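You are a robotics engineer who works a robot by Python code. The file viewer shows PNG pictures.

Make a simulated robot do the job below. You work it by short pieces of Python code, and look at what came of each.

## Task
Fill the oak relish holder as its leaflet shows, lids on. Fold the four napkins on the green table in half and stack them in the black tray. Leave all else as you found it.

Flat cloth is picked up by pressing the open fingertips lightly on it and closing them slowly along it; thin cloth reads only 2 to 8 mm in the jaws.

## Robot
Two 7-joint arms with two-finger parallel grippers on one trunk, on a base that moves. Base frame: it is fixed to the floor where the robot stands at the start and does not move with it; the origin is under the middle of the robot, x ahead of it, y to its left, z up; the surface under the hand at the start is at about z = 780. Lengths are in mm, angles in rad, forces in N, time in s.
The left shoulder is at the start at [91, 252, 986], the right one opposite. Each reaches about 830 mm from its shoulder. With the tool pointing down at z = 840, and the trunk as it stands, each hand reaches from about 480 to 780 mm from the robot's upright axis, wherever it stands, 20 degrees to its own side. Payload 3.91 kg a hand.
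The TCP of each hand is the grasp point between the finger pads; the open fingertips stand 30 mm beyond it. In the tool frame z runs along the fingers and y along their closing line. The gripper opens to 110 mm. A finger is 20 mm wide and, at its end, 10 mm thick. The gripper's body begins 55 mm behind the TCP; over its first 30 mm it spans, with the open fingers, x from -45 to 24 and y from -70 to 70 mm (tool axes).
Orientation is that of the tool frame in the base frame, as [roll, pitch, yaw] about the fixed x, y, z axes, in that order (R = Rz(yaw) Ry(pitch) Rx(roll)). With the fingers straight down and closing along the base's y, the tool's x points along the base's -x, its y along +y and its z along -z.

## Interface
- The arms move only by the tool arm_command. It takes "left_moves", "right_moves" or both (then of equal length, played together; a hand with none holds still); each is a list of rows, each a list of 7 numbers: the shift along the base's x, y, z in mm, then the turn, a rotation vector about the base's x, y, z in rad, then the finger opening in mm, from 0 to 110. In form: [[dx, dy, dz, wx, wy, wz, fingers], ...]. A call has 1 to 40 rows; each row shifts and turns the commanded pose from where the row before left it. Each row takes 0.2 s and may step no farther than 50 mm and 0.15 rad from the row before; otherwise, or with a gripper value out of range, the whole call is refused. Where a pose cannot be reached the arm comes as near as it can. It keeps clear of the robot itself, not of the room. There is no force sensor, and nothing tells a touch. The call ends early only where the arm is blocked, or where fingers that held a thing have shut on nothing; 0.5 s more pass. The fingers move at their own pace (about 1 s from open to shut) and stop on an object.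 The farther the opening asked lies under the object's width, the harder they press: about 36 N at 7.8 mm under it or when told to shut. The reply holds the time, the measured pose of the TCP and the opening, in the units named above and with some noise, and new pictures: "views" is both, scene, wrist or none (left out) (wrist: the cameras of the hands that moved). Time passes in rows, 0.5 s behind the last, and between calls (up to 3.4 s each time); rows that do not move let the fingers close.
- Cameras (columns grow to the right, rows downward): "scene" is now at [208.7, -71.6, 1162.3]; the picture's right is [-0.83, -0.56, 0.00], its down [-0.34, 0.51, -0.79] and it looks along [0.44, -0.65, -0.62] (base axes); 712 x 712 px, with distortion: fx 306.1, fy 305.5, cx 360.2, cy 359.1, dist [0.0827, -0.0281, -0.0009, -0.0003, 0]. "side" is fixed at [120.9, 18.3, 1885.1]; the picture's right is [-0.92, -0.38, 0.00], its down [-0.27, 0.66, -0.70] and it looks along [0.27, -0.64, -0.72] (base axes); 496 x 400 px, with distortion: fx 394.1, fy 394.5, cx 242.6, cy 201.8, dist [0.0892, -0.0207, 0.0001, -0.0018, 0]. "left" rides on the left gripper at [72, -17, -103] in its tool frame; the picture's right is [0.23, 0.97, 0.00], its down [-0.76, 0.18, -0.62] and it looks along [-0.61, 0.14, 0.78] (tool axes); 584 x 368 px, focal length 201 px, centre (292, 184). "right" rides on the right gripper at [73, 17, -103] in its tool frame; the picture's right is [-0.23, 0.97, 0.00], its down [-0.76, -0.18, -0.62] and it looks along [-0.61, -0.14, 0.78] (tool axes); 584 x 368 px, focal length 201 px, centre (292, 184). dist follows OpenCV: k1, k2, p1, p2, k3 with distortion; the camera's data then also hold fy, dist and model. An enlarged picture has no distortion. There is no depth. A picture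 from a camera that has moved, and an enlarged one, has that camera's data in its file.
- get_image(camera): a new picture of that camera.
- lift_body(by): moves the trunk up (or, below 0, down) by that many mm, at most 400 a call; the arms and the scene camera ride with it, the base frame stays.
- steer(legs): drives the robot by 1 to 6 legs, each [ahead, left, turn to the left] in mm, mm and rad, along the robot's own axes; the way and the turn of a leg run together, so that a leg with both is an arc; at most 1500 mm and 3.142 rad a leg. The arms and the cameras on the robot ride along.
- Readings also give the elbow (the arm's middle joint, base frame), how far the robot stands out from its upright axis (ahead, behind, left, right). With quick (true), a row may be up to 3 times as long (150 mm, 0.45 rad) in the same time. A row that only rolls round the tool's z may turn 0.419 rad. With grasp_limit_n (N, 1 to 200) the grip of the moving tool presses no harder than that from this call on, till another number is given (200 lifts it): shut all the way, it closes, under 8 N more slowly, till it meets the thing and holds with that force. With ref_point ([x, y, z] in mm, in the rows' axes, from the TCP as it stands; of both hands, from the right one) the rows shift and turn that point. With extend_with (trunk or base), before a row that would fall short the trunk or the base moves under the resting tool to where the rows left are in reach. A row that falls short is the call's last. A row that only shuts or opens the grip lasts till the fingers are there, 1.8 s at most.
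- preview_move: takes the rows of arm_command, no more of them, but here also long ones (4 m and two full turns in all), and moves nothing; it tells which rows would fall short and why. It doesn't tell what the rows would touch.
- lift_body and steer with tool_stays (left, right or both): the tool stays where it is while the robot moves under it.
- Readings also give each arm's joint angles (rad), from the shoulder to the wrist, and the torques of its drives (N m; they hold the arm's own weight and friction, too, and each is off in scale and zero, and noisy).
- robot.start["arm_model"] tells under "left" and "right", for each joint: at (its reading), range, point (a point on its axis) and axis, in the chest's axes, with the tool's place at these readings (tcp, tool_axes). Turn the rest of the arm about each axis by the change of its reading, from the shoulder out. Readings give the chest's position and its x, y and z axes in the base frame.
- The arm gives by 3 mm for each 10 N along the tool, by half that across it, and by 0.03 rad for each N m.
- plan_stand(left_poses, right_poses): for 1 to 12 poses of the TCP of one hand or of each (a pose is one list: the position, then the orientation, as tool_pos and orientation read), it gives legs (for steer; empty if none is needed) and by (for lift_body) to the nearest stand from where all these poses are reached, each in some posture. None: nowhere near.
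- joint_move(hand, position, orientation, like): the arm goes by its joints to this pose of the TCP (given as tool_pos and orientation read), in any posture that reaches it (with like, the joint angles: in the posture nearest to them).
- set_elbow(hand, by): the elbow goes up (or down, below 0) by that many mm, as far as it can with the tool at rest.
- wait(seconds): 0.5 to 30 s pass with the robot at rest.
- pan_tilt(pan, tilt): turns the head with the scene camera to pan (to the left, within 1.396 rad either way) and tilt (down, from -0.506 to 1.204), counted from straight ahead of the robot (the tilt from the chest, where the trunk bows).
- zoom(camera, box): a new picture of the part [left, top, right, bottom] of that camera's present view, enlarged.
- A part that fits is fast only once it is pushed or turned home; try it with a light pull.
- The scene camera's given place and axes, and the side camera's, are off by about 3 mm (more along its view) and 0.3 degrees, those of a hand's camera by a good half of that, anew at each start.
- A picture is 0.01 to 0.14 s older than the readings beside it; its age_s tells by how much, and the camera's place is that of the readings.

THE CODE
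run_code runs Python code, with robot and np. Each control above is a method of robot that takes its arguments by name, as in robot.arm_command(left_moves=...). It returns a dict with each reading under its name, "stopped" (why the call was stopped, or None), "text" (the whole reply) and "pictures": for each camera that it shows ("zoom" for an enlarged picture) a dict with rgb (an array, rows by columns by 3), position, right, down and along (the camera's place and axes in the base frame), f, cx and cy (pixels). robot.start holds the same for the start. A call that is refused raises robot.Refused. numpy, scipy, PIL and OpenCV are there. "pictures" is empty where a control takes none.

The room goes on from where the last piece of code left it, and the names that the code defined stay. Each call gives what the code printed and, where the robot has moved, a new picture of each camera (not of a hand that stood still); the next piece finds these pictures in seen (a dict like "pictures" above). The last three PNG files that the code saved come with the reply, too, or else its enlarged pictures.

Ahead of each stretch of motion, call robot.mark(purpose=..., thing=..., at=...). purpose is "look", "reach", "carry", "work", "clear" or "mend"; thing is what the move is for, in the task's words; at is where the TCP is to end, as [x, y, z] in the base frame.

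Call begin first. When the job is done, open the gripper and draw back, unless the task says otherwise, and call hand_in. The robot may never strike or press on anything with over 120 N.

Request:
begin()

```text
The code runs in /workdir/runs/start0.
t: 0.0
left_tool_pos: [429.0, -54.3, 993.9]
left_orientation: [3.134, -0.002, 3.142]
left_grip_width: 110.0
left_joint angles: [2.363, -0.007, -1.133, 1.555, 1.738, -2.011, 1.634]
left_joint torques: [23.05, 2.9, 6.9, 0.37, 0.2, 0.03, -0.05]
left_elbow: [417.1, 222.0, 1050.2]
right_tool_pos: [352.8, -444.2, 984.5]
right_orientation: [-3.14, 0.003, 3.138]
right_grip_width: 110.0
right_joint angles: [1.009, 2.023, -0.037, 2.086, 2.114, -1.658, 0.449]
right_joint torques: [4.9, 11.21, 6.15, -3.29, 0.03, 0.0, -0.05]
right_elbow: [66.1, -552.1, 1130.9]
trunk travel left (down, up): [-245.0, 269.0]
robot x, y, heading: [-2.5, -0.5, 0.004]
stands out: [490.0, 320.0, 320.0, 630.0]
chest position: [74.4, 0.0, 998.4]
chest axes: [[0.8041, 0.0, -0.5945], [0.0, 1.0, 0.0], [0.5945, 0.0, 0.8041]]
head pan, tilt: [-0.981, 0.665]
at 0 s; pictures: scene, right, left, side
```

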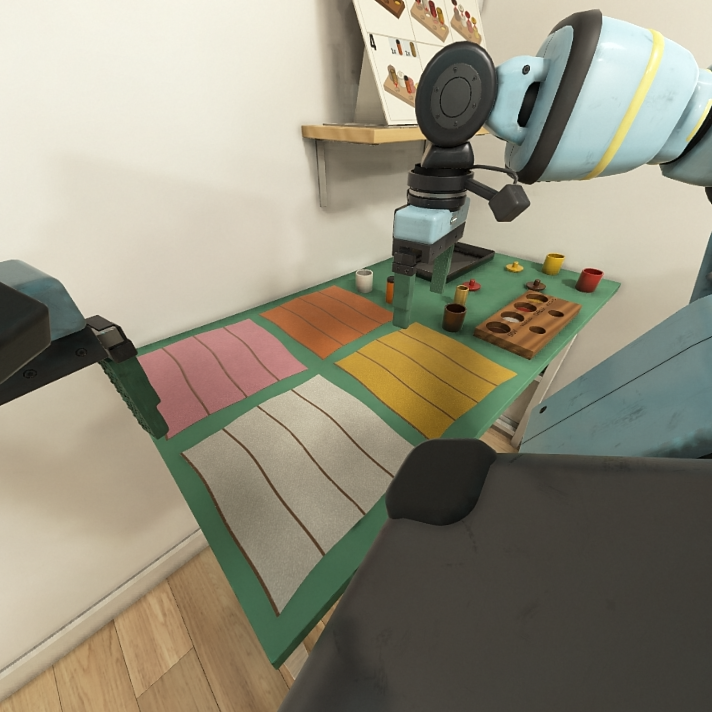

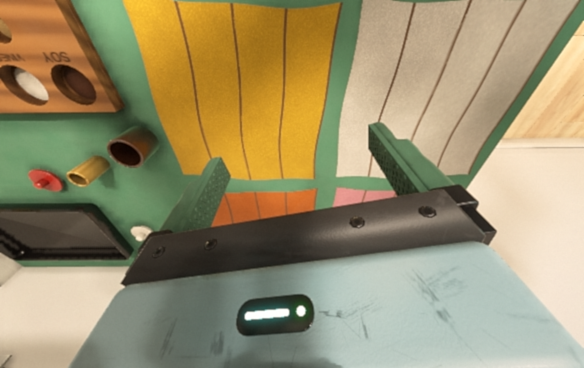

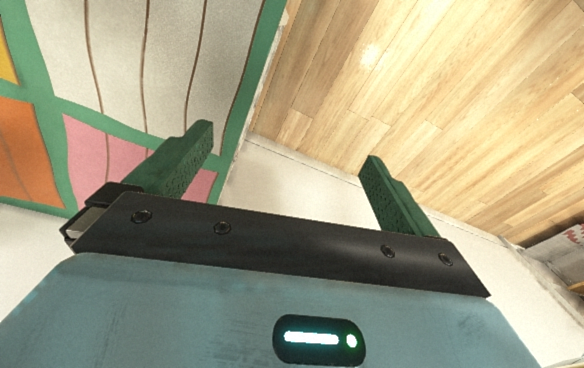

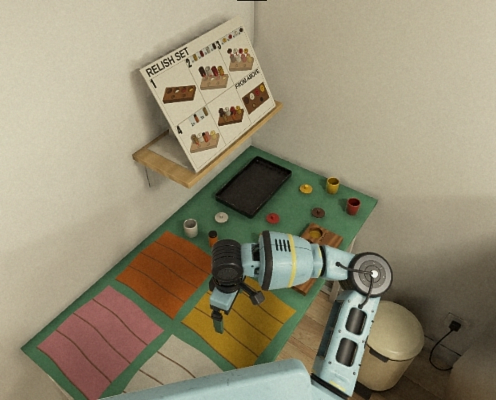

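```python
from PIL import Image
import cv2, json
print(robot.start.keys())
print({k:v for k,v in robot.start.items() if k not in('pictures','text')})
for c,p in robot.start['pictures'].items():
    print(c,{k:v for k,v in p.items() if k!='rgb'})
z=robot.zoom(camera='side',box=[130,10,290,180])
print({k:v for k,v in z['pictures']['zoom'].items() if k!='rgb'}, z['pictures']['zoom']['rgb'].shape)
z2=robot.zoom(camera='side',box=[170,140,390,300])
z3=robot.zoom(camera='scene',box=[340,220,630,380])
```

```text
dict_keys(['stopped', 'text', 't', 'left_tool_pos', 'left_orientation', 'left_grip_width', 'left_joint angles', 'left_joint torques', 'left_elbow', 'right_tool_pos', 'right_orientation', 'right_grip_width', 'right_joint angles', 'right_joint torques', 'right_elbow', 'trunk travel left (down, up)', 'robot x, y, heading', 'stands out', 'chest position', 'chest axes', 'head pan, tilt', 'pictures', 'arm_model'])
{'stopped': None, 't': 0.0, 'left_tool_pos': [429.0, -54.3, 993.9], 'left_orientation': [3.134, -0.002, 3.142], 'left_grip_width': 110.0, 'left_joint angles': [2.363, -0.007, -1.133, 1.555, 1.738, -2.011, 1.634], 'left_joint torques': [23.05, 2.9, 6.9, 0.37, 0.2, 0.03, -0.05], 'left_elbow': [417.1, 222.0, 1050.2], 'right_tool_pos': [352.8, -444.2, 984.5], 'right_orientation': [-3.14, 0.003, 3.138], 'right_grip_width': 110.0, 'right_joint angles': [1.009, 2.023, -0.037, 2.086, 2.114, -1.658, 0.449], 'right_joint torques': [4.9, 11.21, 6.15, -3.29, 0.03, 0.0, -0.05], 'right_elbow': [66.1, -552.1, 1130.9], 'trunk travel left (down, up)': [-245.0, 269.0], 'robot x, y, heading': [-2.5, -0.5, 0.004], 'stands out': [490.0, 320.0, 320.0, 630.0], 'chest position': [74.4, 0.0, 998.4], 'chest axes': [[0.8041, 0.0, -0.5945], [0.0, 1.0, 0.0], [0.5945, 0.0, 0.8041]], 'head pan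, tilt': [-0.981, 0.665], 'arm_model': {'left': {'at': [2.36265, -0.00716, -1.13237, 1.55439, 1.73748, -2.01132, 1.63293], 'range': [[-1.15192, 2.96706], [-0.40143, 2.56563], [-2.56563, 2.56563], [0.03491, 2.51327], [-2.86234, 2.86234], [-2.00713, 2.00713], [-3.00197, 3.00197]], 'point': [[20.0, 182.0, 0.0], [20.0, 252.0, 0.0], [90.1, 251.3, 71.1], [244.6, 222.5, 245.7], [236.8, 133.7, 296.9], [175.2, -55.4, 360.6], [207.7, -55.1, 316.3]], 'axis': [[0.0, -1.0, 0.0], [-0.7117, 0.0, 0.7025], [-0.7025, 0.0071, -0.7117], [0.6423, -0.4244, -0.6382], [0.2951, 0.9054, -0.3052], [-0.8042, 0.0628, -0.5911], [-0.5926, -0.0063, 0.8055]], 'slides': [False, False, False, False, False, False, False], 'tcp': [287.7, -54.3, 207.6], 'tool_axes': [[-0.8055, 0.0007, -0.5926], [-0.0031, 1.0, 0.0055], [0.5926, 0.0063, -0.8055]]}, 'right': {'at': [1.00845, 2.02214, -0.03665, 2.08514, 2.11394, -1.65736, 0.44785], 'range': [[-1.15192, 2.96706], [-0.40143, 2.56563], [-2.56563, 2.56563], [0.03491, 2.51327], [-2.86234, 2.86234], [-2.00713, 2.00713], [-3.00197, 3.00197]], 'point': [[20.0, -182.0, 0.0], [20.0, -252.0, 0.0], [-16.8, -341.8, 23.2], [-86.0, -552.0, 102.2], [-21.5, -533.6, 180.1], [118.4, -444.0, 306.8], [151.3, -444.1, 262.7]], 'axis': [[0.0, -1.0, 0.0], [-0.5332, 0.0, -0.846], [-0.369, -0.8999, 0.2325], [-0.7412, 0.4358, 0.5105], [0.6697, 0.4287, 0.6063], [0.3442, -0.9027, 0.2581], [0.5977, -0.0013, -0.8017]], 'slides': [False, False, False, False, False, False, False], 'tcp': [232.0, -444.2, 154.4], 'tool_axes': [[-0.8017, 0.0031, -0.5977], [0.0033, 1.0, 0.0008], [0.5977, -0.0013, -0.8017]]}}}
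scene {'position': array([ 208.7,  -71.6, 1162.3]), 'right': array([-0.8307, -0.5568,  0.    ]), 'down': array([-0.3433,  0.5123, -0.7872]), 'along': array([ 0.4383, -0.6539, -0.6167]), 'f': 306.1, 'cx': 360.2, 'cy': 359.1, 'fy': 305.5, 'dist': array([ 0.0827, -0.0281, -0.0009, -0.0003,  0.    ]), 'model': 'radial', 'age_s': 0.051}
right {'position': array([ 280.5, -427.5, 1087.3]), 'right': array([2.296e-01, 9.733e-01, 2.000e-04]), 'down': array([ 0.7587, -0.179 ,  0.6265]), 'along': array([ 0.6098, -0.1436, -0.7794]), 'f': 201.2, 'cx': 292.0, 'cy': 184.0, 'age_s': 0.02}
left {'position': array([ 357.3,  -71.4, 1097.7]), 'right': array([-0.2272,  0.9738,  0.0072]), 'down': array([0.7631, 0.1734, 0.6226]), 'along': array([ 0.605 ,  0.1469, -0.7825]), 'f': 201.2, 'cx': 292.0, 'cy': 184.0, 'age_s': 0.044}
side {'position': array([ 120.9,   18.3, 1885.1]), 'right': array([-0.9241, -0.3822,  0.    ]), 'down': array([-0.2743,  0.663 , -0.6965]), 'along': array([ 0.2663, -0.6436, -0.7175]), 'f': 394.1, 'cx': 242.6, 'cy': 201.8, 'fy': 394.5, 'dist': array([ 0.0892, -0.0207,  0.0001, -0.0018,  0.    ]), 'model': 'radial', 'age_s': 0.124}
{'position': array([ 120.9,   18.3, 1885.1]), 'right': array([-0.9241, -0.3822,  0.    ]), 'down': array([-0.2743,  0.663 , -0.6965]), 'along': array([ 0.2663, -0.6436, -0.7175]), 'f': 934.3, 'cx': 324.0, 'cy': 445.3, 'age_s': 0.124} (394, 496, 3)
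at 0 s; pictures: 002_zoom.png, 003_zoom.png, 004_zoom.png
```

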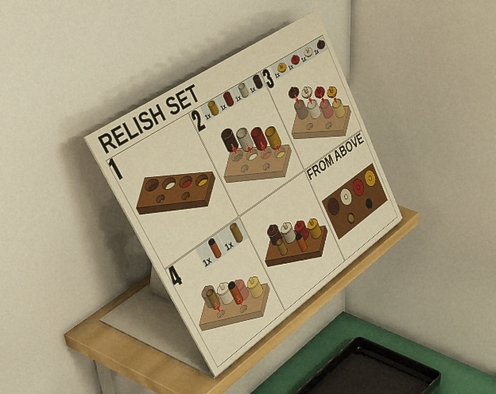

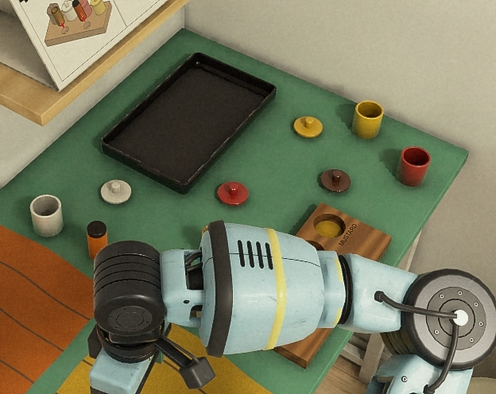

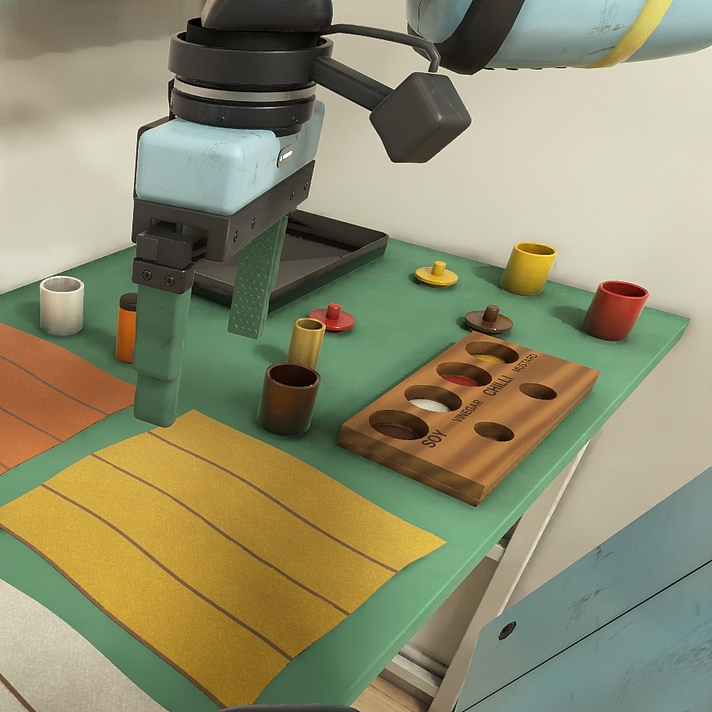

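```python
def zs(cam,box,name,scale=2):
    z=robot.zoom(camera=cam,box=box)['pictures']['zoom']
    im=Image.fromarray(z['rgb'])
    if scale!=1: im=im.resize((int(im.width*scale),int(im.height*scale)),Image.LANCZOS)
    im.save(name)
    return z
a=zs('side',[180,20,260,100],'a.png')
b=zs('side',[205,70,285,135],'b.png')
c=zs('side',[160,95,240,165],'c.png')
```

```text
at 0 s; pictures: a.png, b.png, c.png
```

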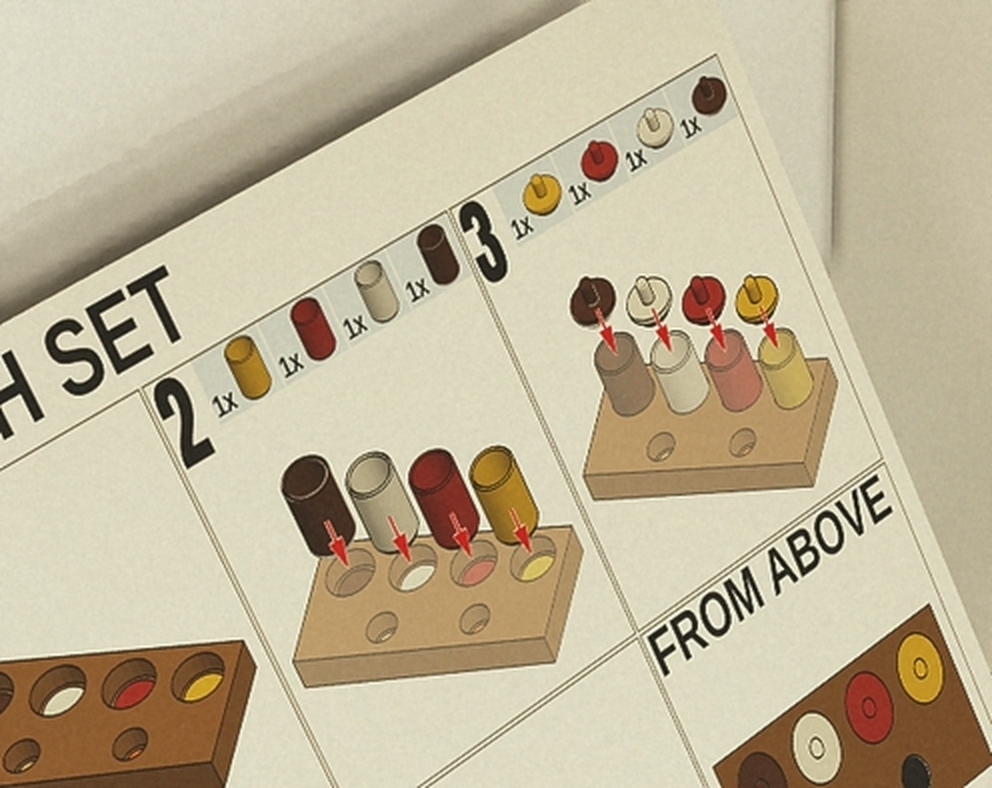

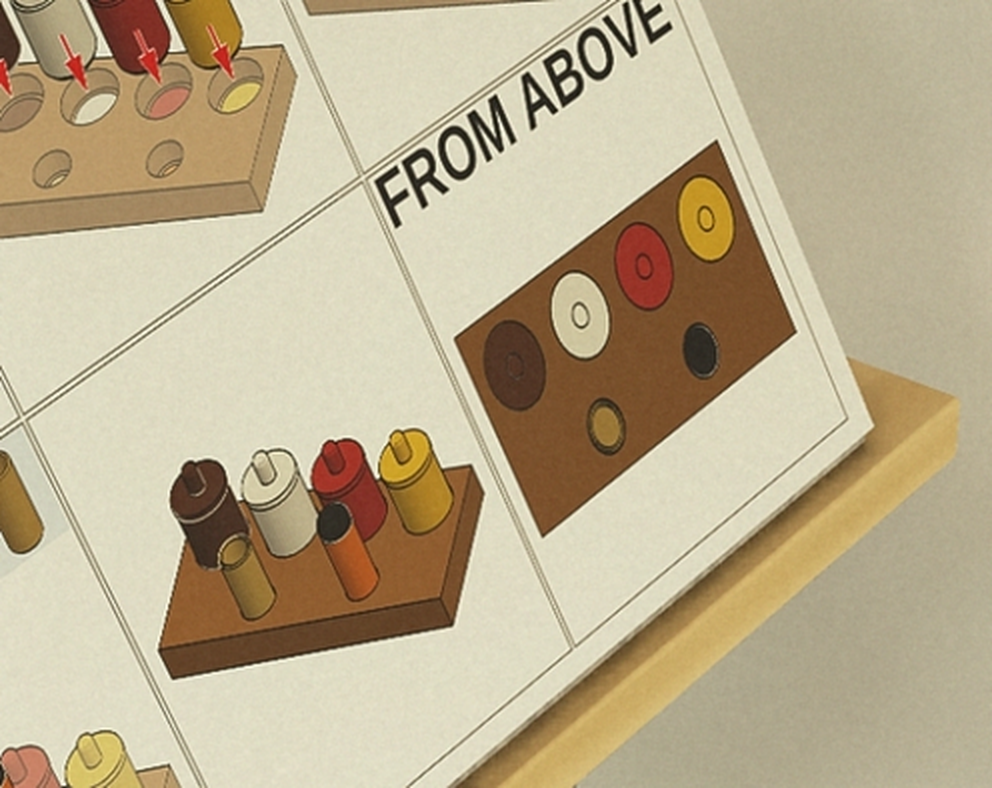

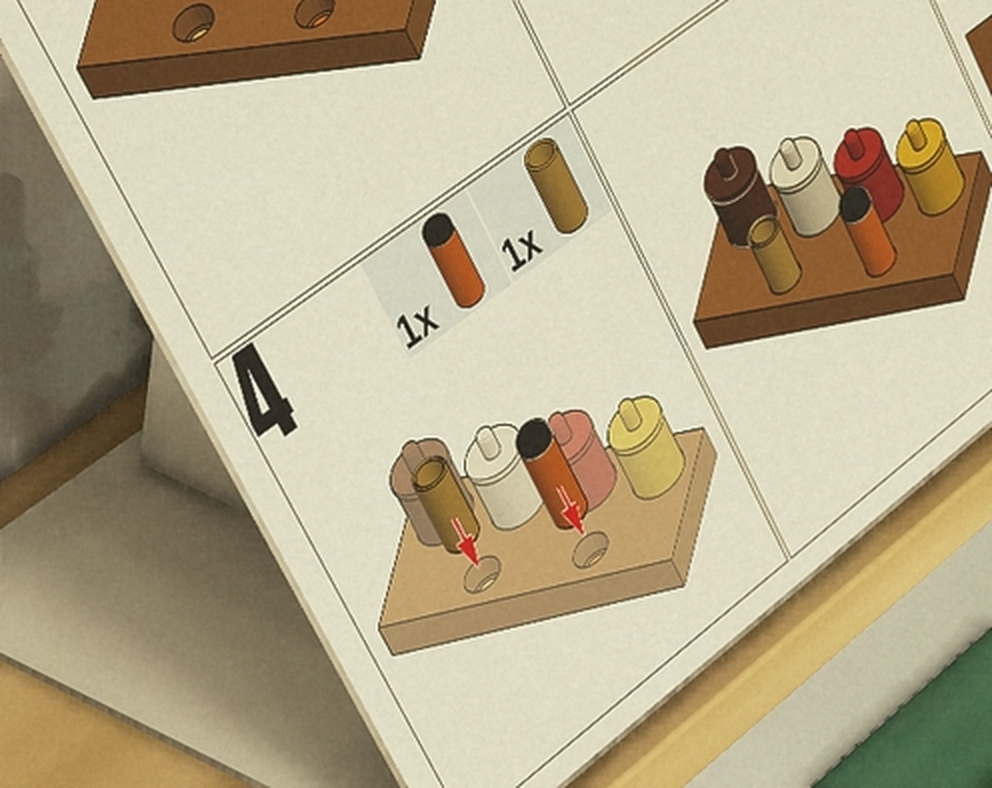

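```python
a=zs('scene',[350,0,490,130],'a.png',1.3)
b=zs('scene',[465,280,590,370],'b.png',1.3)
c=zs('scene',[345,240,500,345],'c.png',1.3)
```

```text
at 0 s; pictures: a.png, b.png, c.png
```

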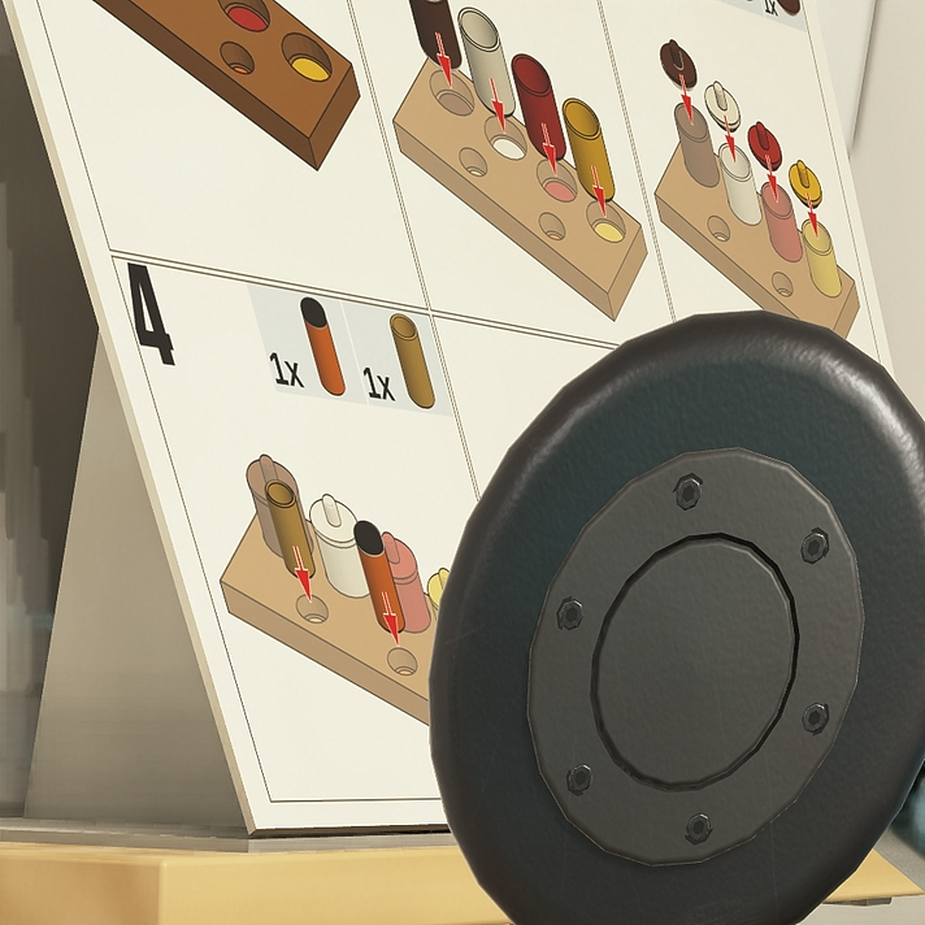

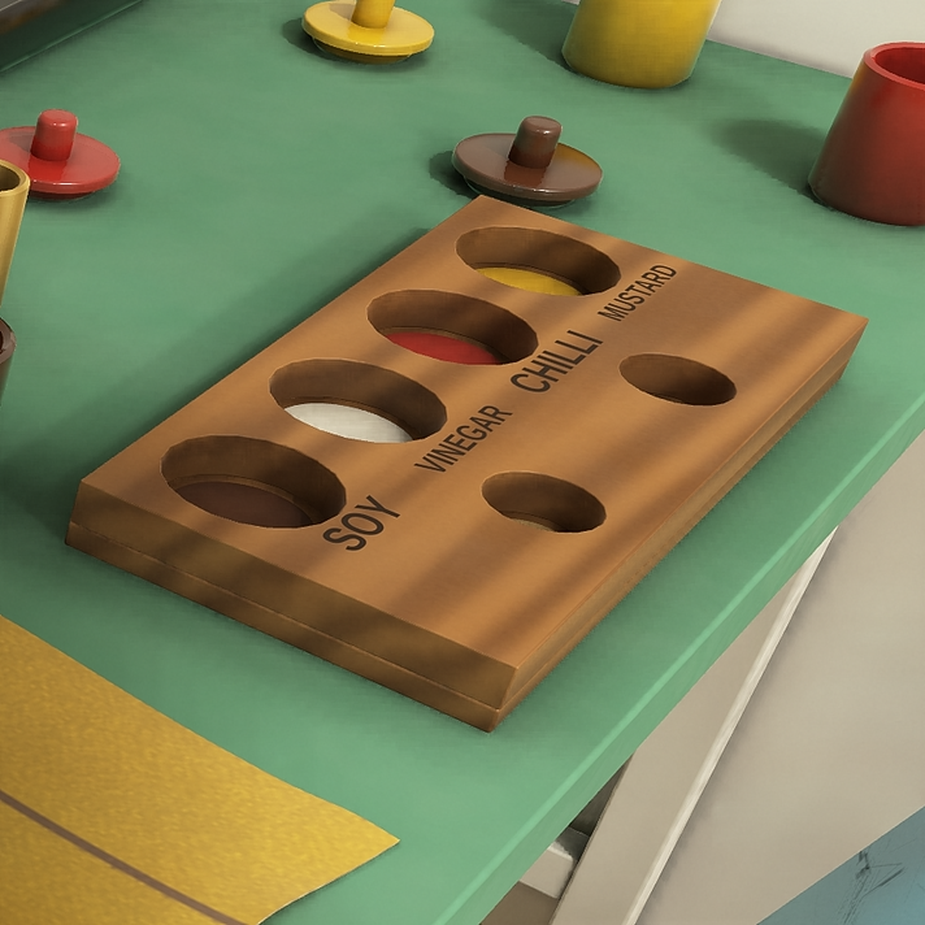

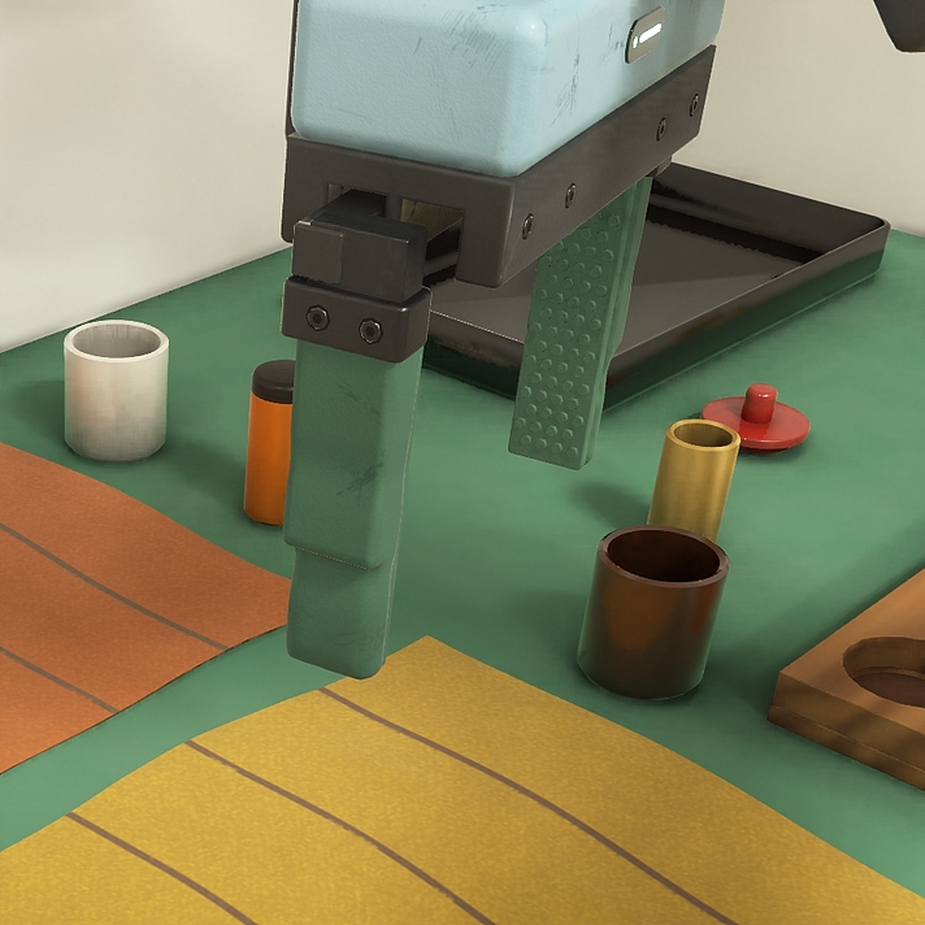

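```python
from scipy.spatial.transform import Rotation as Rot
from scipy.optimize import least_squares
from PIL import ImageDraw
def camR(p):
    R=np.array([p['right'],p['down'],p['along']],float)
    U,_,Vt=np.linalg.svd(R); return U@Vt
def KD(p):
    K=np.array([[p['f'],0,p['cx']],[0,p.get('fy',p['f']),p['cy']],[0,0,1.]])
    return K,np.array(p.get('dist',np.zeros(5)),float)
def ray(p,u,v):
    K,D=KD(p)
    x=cv2.undistortPointsIter(np.array([[[u,v]]],float),K,D,None,None,(3,50,1e-9))[0,0]
    d=camR(p).T@np.array([x[0],x[1],1]); return np.array(p['position'],float),d/np.linalg.norm(d)
def onz(p,u,v,z):
    o,d=ray(p,u,v); return o+d*(z-o[2])/d[2]
def proj(p,P):
    P=np.atleast_2d(np.array(P,float)); K,D=KD(p)
    c=(P-p['position'])@camR(p).T
    x=c[:,0]/c[:,2]; y=c[:,1]/c[:,2]; r2=x*x+y*y
    k=1+D[0]*r2+D[1]*r2**2+D[4]*r2**3
    xd=x*k+2*D[2]*x*y+D[3]*(r2+2*x*x); yd=y*k+D[2]*(r2+2*y*y)+2*D[3]*x*y
    out=np.stack([K[0,0]*xd+K[0,2],K[1,1]*yd+K[1,2]],1)
    out[(c[:,2]<=0)|((r2>3.2)&(abs(D[0])>0))]=-1e4
    return out
def tri(*obs):
    A=np.zeros((3,3));b=np.zeros(3);rs=[]
    for p,u,v in obs:
        o,d=ray(p,u,v);M=np.eye(3)-np.outer(d,d);A+=M;b+=M@o;rs.append((o,M))
    X=np.linalg.solve(A,b); return X,[round(float(np.linalg.norm(M@(X-o))),1) for o,M in rs]
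def ortho(p,x0,x1,y0,y1,z,s=1.0,name=None,grid=50):
    # picture: up = +x, left = +y
    W=int((y1-y0)*s);H=int((x1-x0)*s)
    jj,ii=np.meshgrid(np.arange(W),np.arange(H))
    P=np.stack([x1-ii/s,y1-jj/s,np.full(ii.shape,float(z))],-1).reshape(-1,3)
    uv=proj(p,P).reshape(H,W,2).astype(np.float32)
    im=cv2.remap(p['rgb'],uv[...,0],uv[...,1],cv2.INTER_CUBIC)
    I=Image.fromarray(im)
    if grid:
        d=ImageDraw.Draw(I,'RGBA')
        for x in np.arange(np.ceil(x0/grid)*grid,x1,grid):
            d.line([(0,(x1-x)*s),(W,(x1-x)*s)],fill=(255,255,255,60)); d.text((2,(x1-x)*s),str(int(x)),fill=(0,255,255,255))
        for y in np.arange(np.ceil(y0/grid)*grid,y1,grid):
            d.line([((y1-y)*s,0),((y1-y)*s,H)],fill=(255,255,255,60)); d.text(((y1-y)*s+2,2),str(int(y)),fill=(0,255,255,255))
    if name: I.save(name)
    return im
np.set_printoptions(precision=1,suppress=True)
S0=robot.start['pictures']
ortho(S0['scene'],-200,900,-1400,100,780,0.75,'a.png',100);
ortho(S0['side'],-200,900,-1400,100,780,0.75,'b.png',100);
```

```text
at 0 s; pictures: a.png, b.png
```

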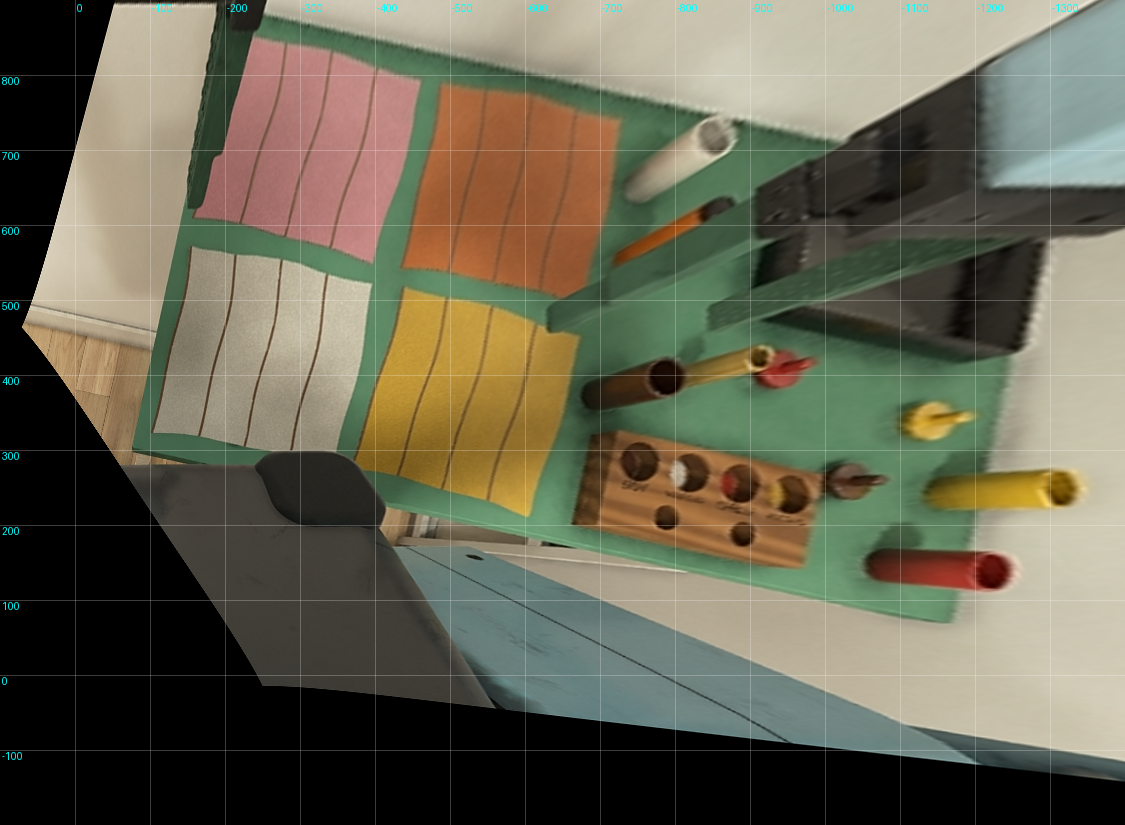

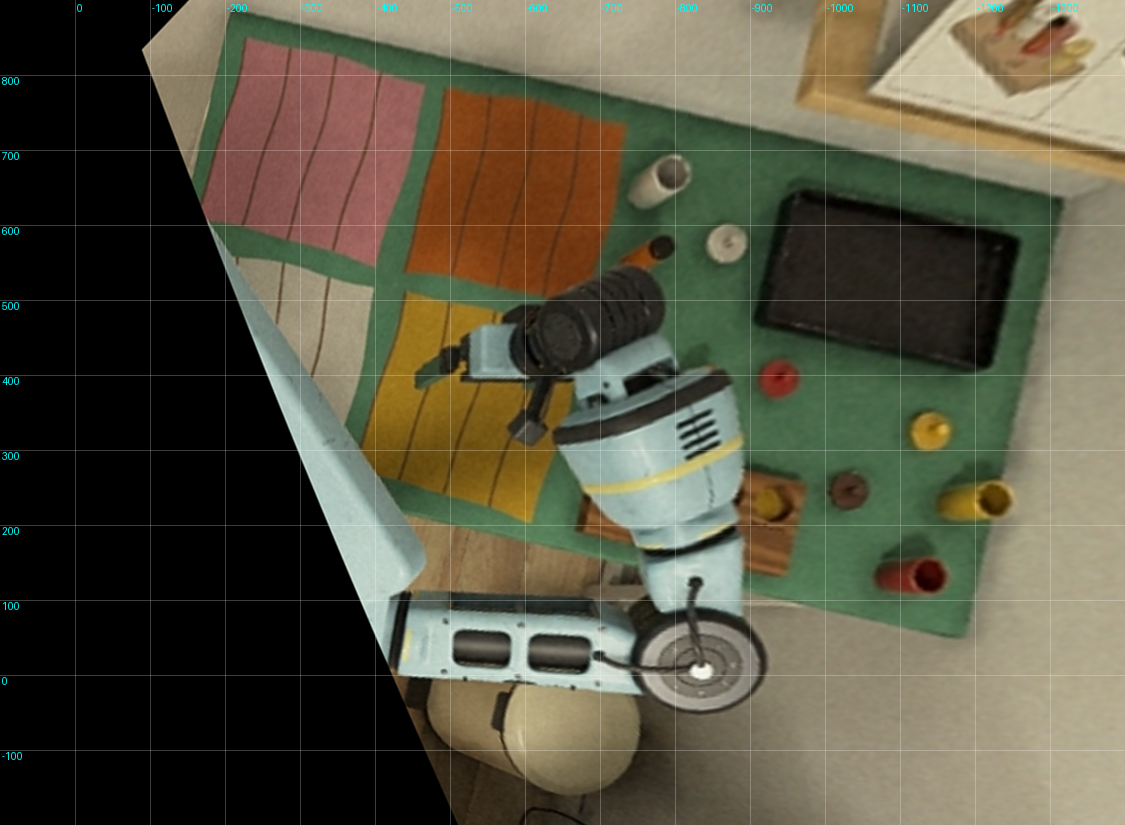

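```python
sd1=zs('side',[280,240,496,400],'a.png',2)
sd2=zs('side',[275,160,385,270],'b.png',2)
sd3=zs('side',[120,130,300,270],'c.png',2)
```

```text
at 0 s; pictures: a.png, b.png, c.png
```

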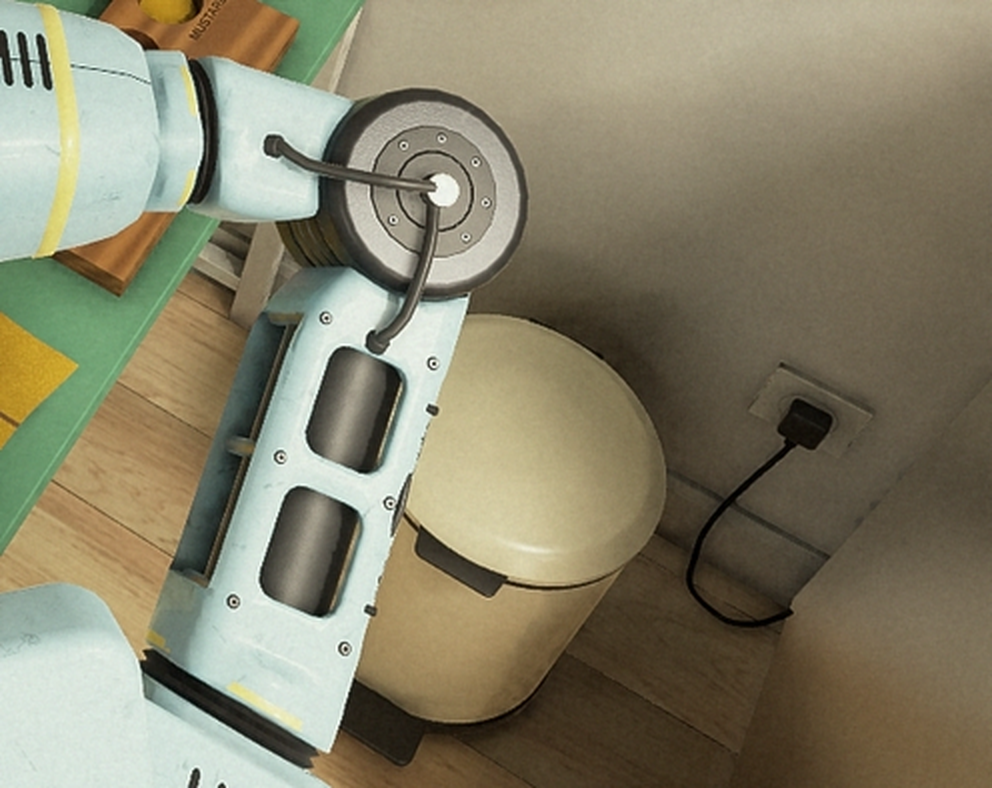

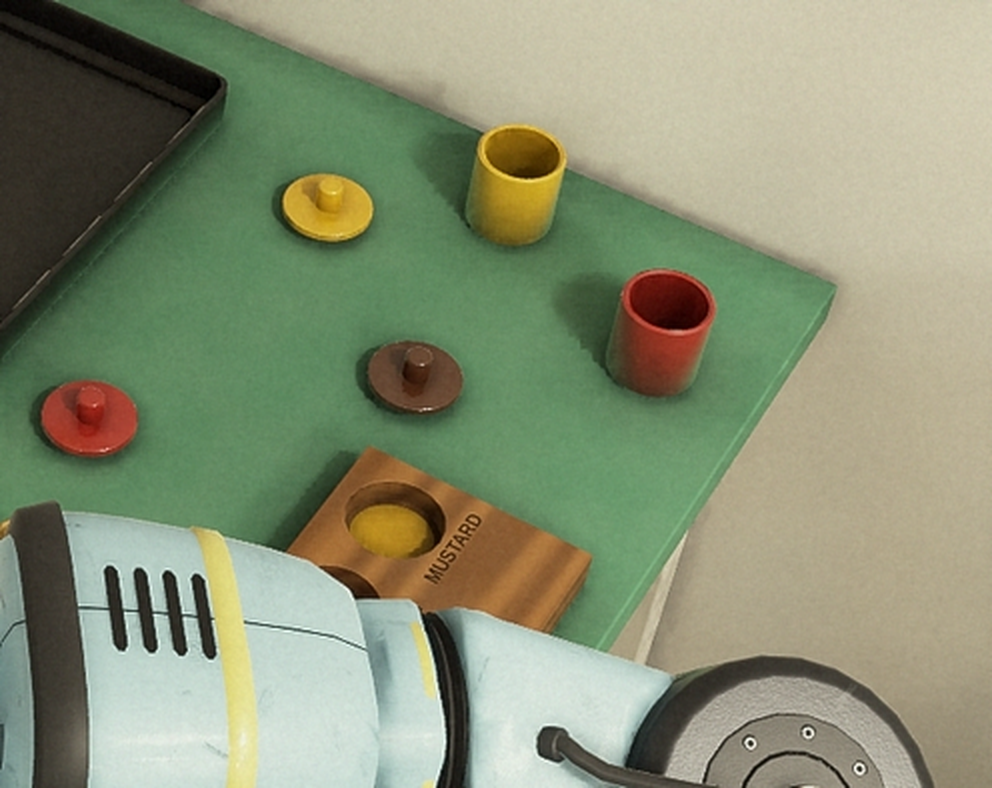

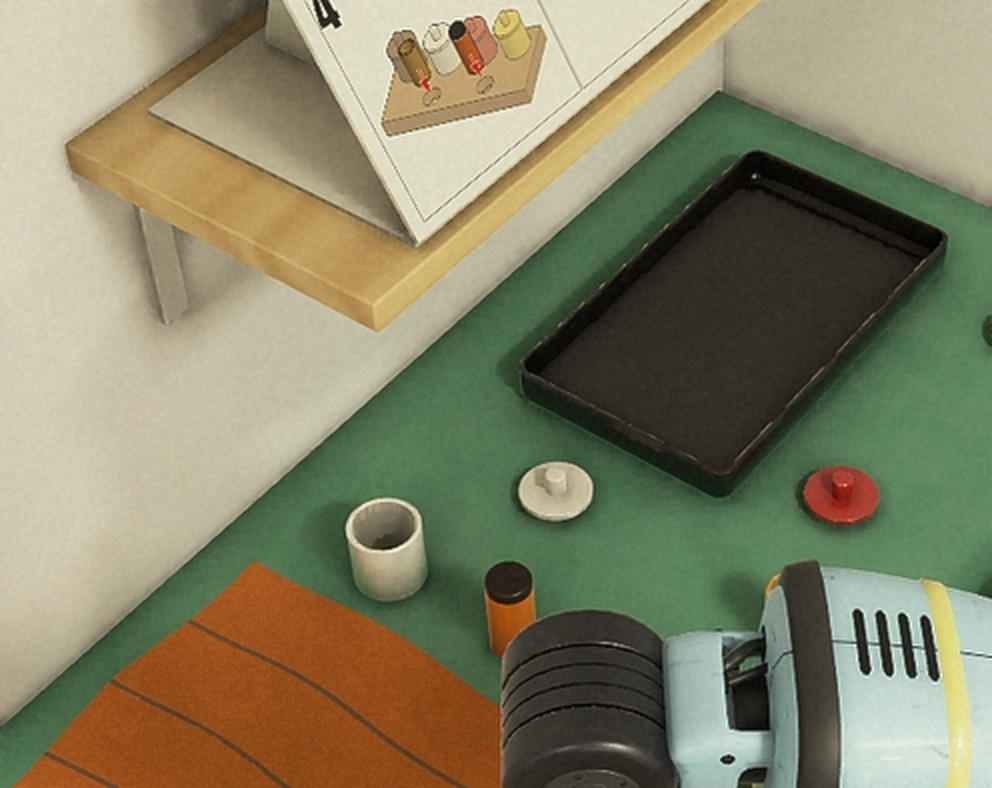

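```python
def o(p,u,v,s=1): return (p,(u+.5)/s-.5,(v+.5)/s-.5)
Z3=z3['pictures']['zoom']
print('table near-right corner',tri(o(sd2,836,286,2),o(Z3,690,319)))
print('yellow pot top',tri(o(sd2,521,153,2),o(Z3,535,249)))
print('red pot top',tri(o(sd2,668,302,2),o(Z3,623,290)))
print('yellow lid knob',tri(o(sd2,330,185,2),o(Z3,440,264)))
print('brown lid knob',tri(o(sd2,418,358,2),o(b,541,124,1.3)))
print('red lid knob',tri(o(sd2,91,397,2),o(b,57,117,1.3)))
print('white pot top',tri(o(sd3,384,524,2),o(c,116,339,1.3)))
print('holder far corner',tri(o(sd2,372,447,2),o(b,481,195,1.3)))
print('holder right corner',tri(o(sd2,592,553,2),o(b,868,319,1.3)))
print('holder near bottom corner',tri(o(sd1,119,295,2),o(b,492,732,1.3)))
print('napkin corner',tri(o(sd1,78,366,2),o(b,399,842,1.3)))
print('tray corner',tri(o(sd3,946,236,2),o(c,889,223,1.3)))
print('shelf corner',tri(o(sd3,376,305,2),o(S0['scene'],374,129)))
print('shelf corner wall',tri(o(sd3,67,145,2),o(S0['scene'],302,126)))
print('bracket end',tri(o(sd3,170,322,2),o(S0['scene'],324,207)))
print('floor: bin base front',onz(*o(sd1,450,728,2),0),onz(*o(sd1,545,690,2),0),'pedal',onz(*o(sd1,408,765,2),30))
print('wall base',onz(*o(sd1,660,535,2),0),onz(*o(sd1,790,612,2),0),'cabinet',onz(*o(sd1,730,785,2),0))
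print('table leg',onz(*o(sd1,240,325,2),0))
for u,v in [(276,668),(622,283),(135,349),(400,250)]:
    print(onz(S0['scene'],u,v,780))
print(onz(*o(sd3,720,92,2),780))
```

```text
table near-right corner (array([   55.5, -1202.4,   765.2]), [7.6, 7.6])
yellow pot top (array([  236.5, -1180.1,   819.2]), [7.4, 7.4])
red pot top (array([  138. , -1098.3,   818.3]), [7.1, 7.1])
yellow lid knob (array([  331.1, -1142.3,   792.8]), [6.8, 6.8])
brown lid knob (array([  251. , -1029.6,   796. ]), [6.7, 6.7])
red lid knob (array([ 399.7, -935.2,  797.5]), [6.3, 6.3])
white pot top (array([ 649.1, -758.4,  827.1]), [5.5, 5.5])
holder far corner (array([ 257.4, -963.2,  792.5]), [7.0, 7.0])
holder right corner (array([ 137. , -939.8,  790.7]), [5.9, 5.9])
holder near bottom corner (array([ 195.9, -672.1,  772.4]), [3.9, 3.9])
napkin corner (array([ 206. , -610. ,  773.8]), [4.1, 4.1])
tray corner (array([  410.5, -1195.3,   799.1]), [7.4, 7.4])
shelf corner (array([ 566.4, -657.5, 1137. ]), [4.8, 4.8])
shelf corner wall (array([ 779.4, -706.5, 1135.6]), [4.0, 4.0])
bracket end (array([ 766.4, -742.7,  976.8]), [2.8, 2.8])
floor: bin base front [-188.1 -814.     0. ] [-268.2 -885.8    0. ] pedal [-152.2 -751.9   30. ]
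wall base [ -357.6 -1092.1     0. ] [ -486.4 -1058.8     0. ] cabinet [-442.1 -863.     0. ]
table leg [  104.2 -1165.4     0. ]
[299.2 -76.1 780. ]
[   66.3 -1167.4   780. ]
[ 880.  -248.8  780. ]
[  719.3 -1093.9   780. ]
[  632.4 -1316.3   780. ]
at 0 s; pictures: none, as the robot has not moved
```

```python
A0=np.array([299.,-76.,0]); th=np.radians(-12.2)
Wd=np.array([np.cos(th),np.sin(th),0]); Ud=np.array([np.sin(th),-np.cos(th),0]); Zd=np.array([0,0,1.])
def T(u,w,z): return A0+u*Ud+w*Wd+z*Zd
def UW(P): P=np.array(P,float); return np.array([(P-A0)@Ud,(P-A0)@Wd,P[2]])
def Rdown(yaw,tilt=0,side=0):
    # yaw: heading (base) to which the hand camera looks (-x tool); tilt>0: fingers point forward along that heading
    return Rot.from_euler('z',yaw).as_matrix()@Rot.from_euler('x',side).as_matrix()@Rot.from_euler('y',-tilt).as_matrix()@np.diag([-1.,1,-1])
def eul(R): return list(Rot.from_matrix(R).as_euler('xyz'))
def pose(P,R): return [float(x) for x in P]+[float(x) for x in eul(R)]
for n,P in dict(yp=[236,-1170,780],rp=[138,-1090,780],wp=[649,-758,780],yl=[331,-1142,780],bl=[251,-1030,780],rl=[400,-935,780],h1=[257,-963,0],h2=[137,-940,0],h3=[196,-672,0],tr=[410,-1195,0],sh=[566,-657,0],shw=[779,-706,0],c=[632,-1316,0],c2=[60,-1185,0],bin=[-188,-814,0],ped=[-152,-752,0],cab=[-442,-863,0],wall=[-357,-1092,0],rob=[0,0,0]).items(): print(n,UW(P))
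D=Rdown(th)
r=robot.plan_stand(right_poses=[pose([236,-1170,830],Rdown(-1.3)),pose([138,-1090,830],Rdown(-1.3)),pose([649,-758,830],Rdown(-.8)),pose([280,-720,830],Rdown(-1.0))])
print(r)
r=robot.plan_stand(right_poses=[pose(T(1020,440,830),Rdown(th-.4,.6))],left_poses=[pose(T(790,440,830),Rdown(th-.4,.6))])
print(r)
r=robot.plan_stand(right_poses=[pose(T(1020,440,830),Rdown(th-.4,0))],left_poses=[pose(T(790,440,830),Rdown(th-.4,0))])
print(r)
r=robot.plan_stand(right_poses=[pose(T(900,440,830),Rdown(th-.4,0))])
print(r)
```

```text
yp [1082.6  169.6  780. ]
rp [1025.1   56.9  780. ]
wp [592.6 486.2 780. ]
yl [1035.2  256.5  780. ]
bl [942.6 154.7 780. ]
rl [818.3 280.2 780. ]
h1 [875.8 146.4   0. ]
h2 [878.7  24.2   0. ]
h3 [604.3  25.3   0. ]
tr [1070.3  345.     0. ]
sh [511.5 383.7   0. ]
shw [514.3 602.3   0. ]
c [1141.6  587.5    0. ]
c2 [1134.5    0.8    0. ]
bin [ 824.2 -320.     0. ]
ped [ 756. -298.    0.]
cab [ 925.8 -558.     0. ]
wall [1131.7 -426.5    0. ]
rob [ -11.1 -308.3    0. ]
{'stopped': None, 'text': 'legs: [[150.0, -525.0, 0.0], [0.0, 0.0, -0.524]]\nby: 200.0', 'legs': [[150.0, -525.0, 0.0], [0.0, 0.0, -0.524]], 'by': 200.0, 'pictures': {}}
{'stopped': None, 'text': 'legs: [[150.0, -525.0, 0.0], [0.0, 0.0, -0.524]]\nby: 200.0', 'legs': [[150.0, -525.0, 0.0], [0.0, 0.0, -0.524]], 'by': 200.0, 'pictures': {}}
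{'stopped': None, 'text': 'legs: None\nby: None', 'legs': None, 'by': None, 'pictures': {}}
{'stopped': None, 'text': 'legs: [[75.0, -450.0, 0.0]]\nby: 0.0', 'legs': [[75.0, -450.0, 0.0]], 'by': 0.0, 'pictures': {}}
at 0 s; pictures: scene, side
```

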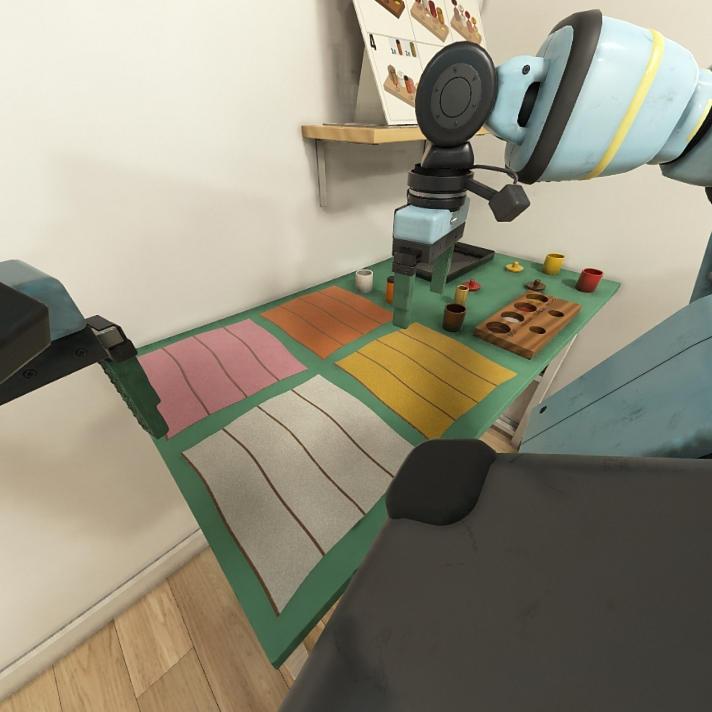

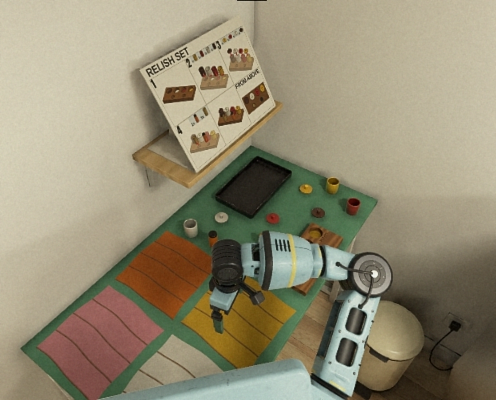

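```python
import time
def ps(rp=None,lp=None,lab=''):
    kw={}
    if rp: kw['right_poses']=rp
    if lp: kw['left_poses']=lp
    t=time.time(); r=robot.plan_stand(**kw)
    if r['legs']:
        l=r['legs']; print(lab,l,r['by'],'uw',UW([l[0][0],l[0][1],0])[:2],round(time.time()-t,1))
    else: print(lab,r['legs'],r['by'],round(time.time()-t,1))
for w in [500,600,700,800,900,1000]:
    ps([pose(T(450,w,900),Rdown(th))],lab=f'u450 w{w}')
for u in [900,1000,1100,1200,1300,1400]:
    ps([pose(T(u,100,900),Rdown(th-1.2))],lab=f'u{u} w100')
```

```text
u450 w500 [[75.0, -300.0, 0.0], [0.0, 0.0, 0.262]] 0.0 uw [ 266.3 -171.6] 0.4
u450 w600 [[150.0, -375.0, 0.0], [0.0, 0.0, 0.524]] 200.0 uw [323.7 -82.4] 0.3
u450 w700 [[150.0, -375.0, 0.0], [0.0, 0.0, 0.524]] 200.0 uw [323.7 -82.4] 0.3
u450 w800 None None 0.4
u450 w900 None None 0.3
u450 w1000 None None 0.3
u900 w100 [[0.0, -300.0, 0.0]] 0.0 uw [ 282.1 -244.9] 0.6
u1000 w100 [[0.0, -375.0, 0.0]] 0.0 uw [ 355.4 -229.1] 0.5
u1100 w100 [[0.0, -450.0, 0.0]] 0.0 uw [ 428.7 -213.2] 0.3
u1200 w100 [[150.0, -525.0, 0.0]] 200.0 uw [470.3 -50.8] 0.3
u1300 w100 [[150.0, -525.0, 0.0], [0.0, 0.0, -0.262]] 100.0 uw [470.3 -50.8] 0.4
u1400 w100 None None 0.4
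at 0 s; pictures: scene, side
```

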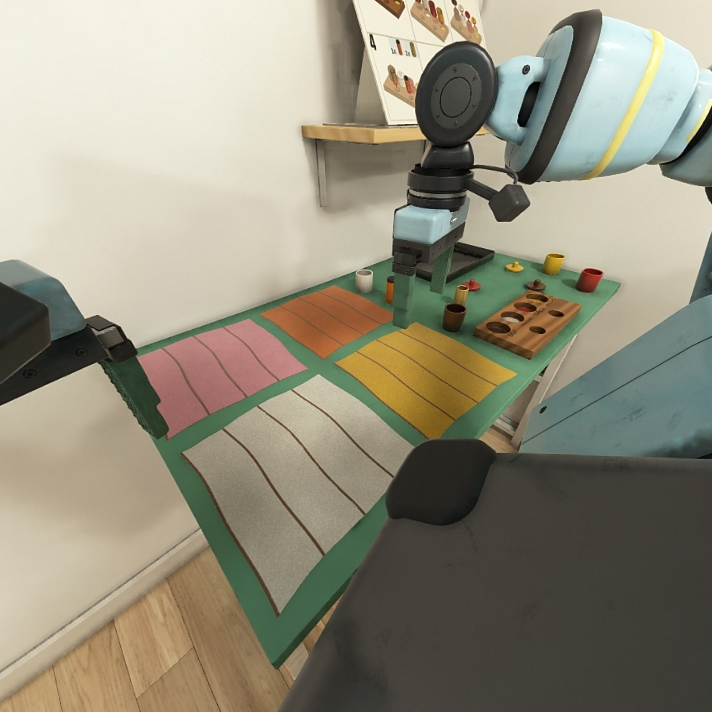

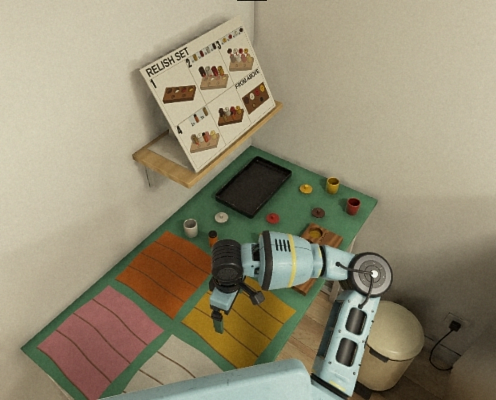

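```python
robot.mark(purpose='reach',thing='oak relish holder',at=[353,-444,1104])
r=robot.lift_body(by=120)
print(r['text'])
LAST=r
```

```text
t: 2.1
left_tool_pos: [429.2, -54.1, 1113.0]
left_orientation: [3.136, -0.003, -3.141]
left_grip_width: 110.0
left_joint angles: [2.269, -0.009, -1.148, 1.477, 1.726, -2.007, 1.557]
left_joint torques: [24.1, 2.63, 6.96, 0.25, 0.31, -0.03, 0.0]
left_elbow: [396.0, 222.0, 1170.9]
right_tool_pos: [353.1, -444.0, 1103.5]
right_orientation: [3.142, 0.005, 3.138]
right_grip_width: 110.0
right_joint angles: [0.747, 1.984, 0.119, 2.021, 2.093, -1.693, 0.464]
right_joint torques: [6.72, 12.12, 7.09, -3.36, 0.09, 0.0, -0.06]
right_elbow: [69.0, -555.1, 1240.1]
trunk travel left (down, up): [-365.0, 149.0]
robot x, y, heading: [-2.5, -0.5, 0.004]
stands out: [480.0, 300.0, 320.0, 630.0]
chest position: [53.6, -0.1, 1109.4]
chest axes: [[0.8677, 0.0, -0.4971], [0.0, 1.0, 0.0001], [0.4971, 0.0, 0.8677]]
head pan, tilt: [-0.981, 0.665]
at 2 s; pictures: scene, right, left, side
```

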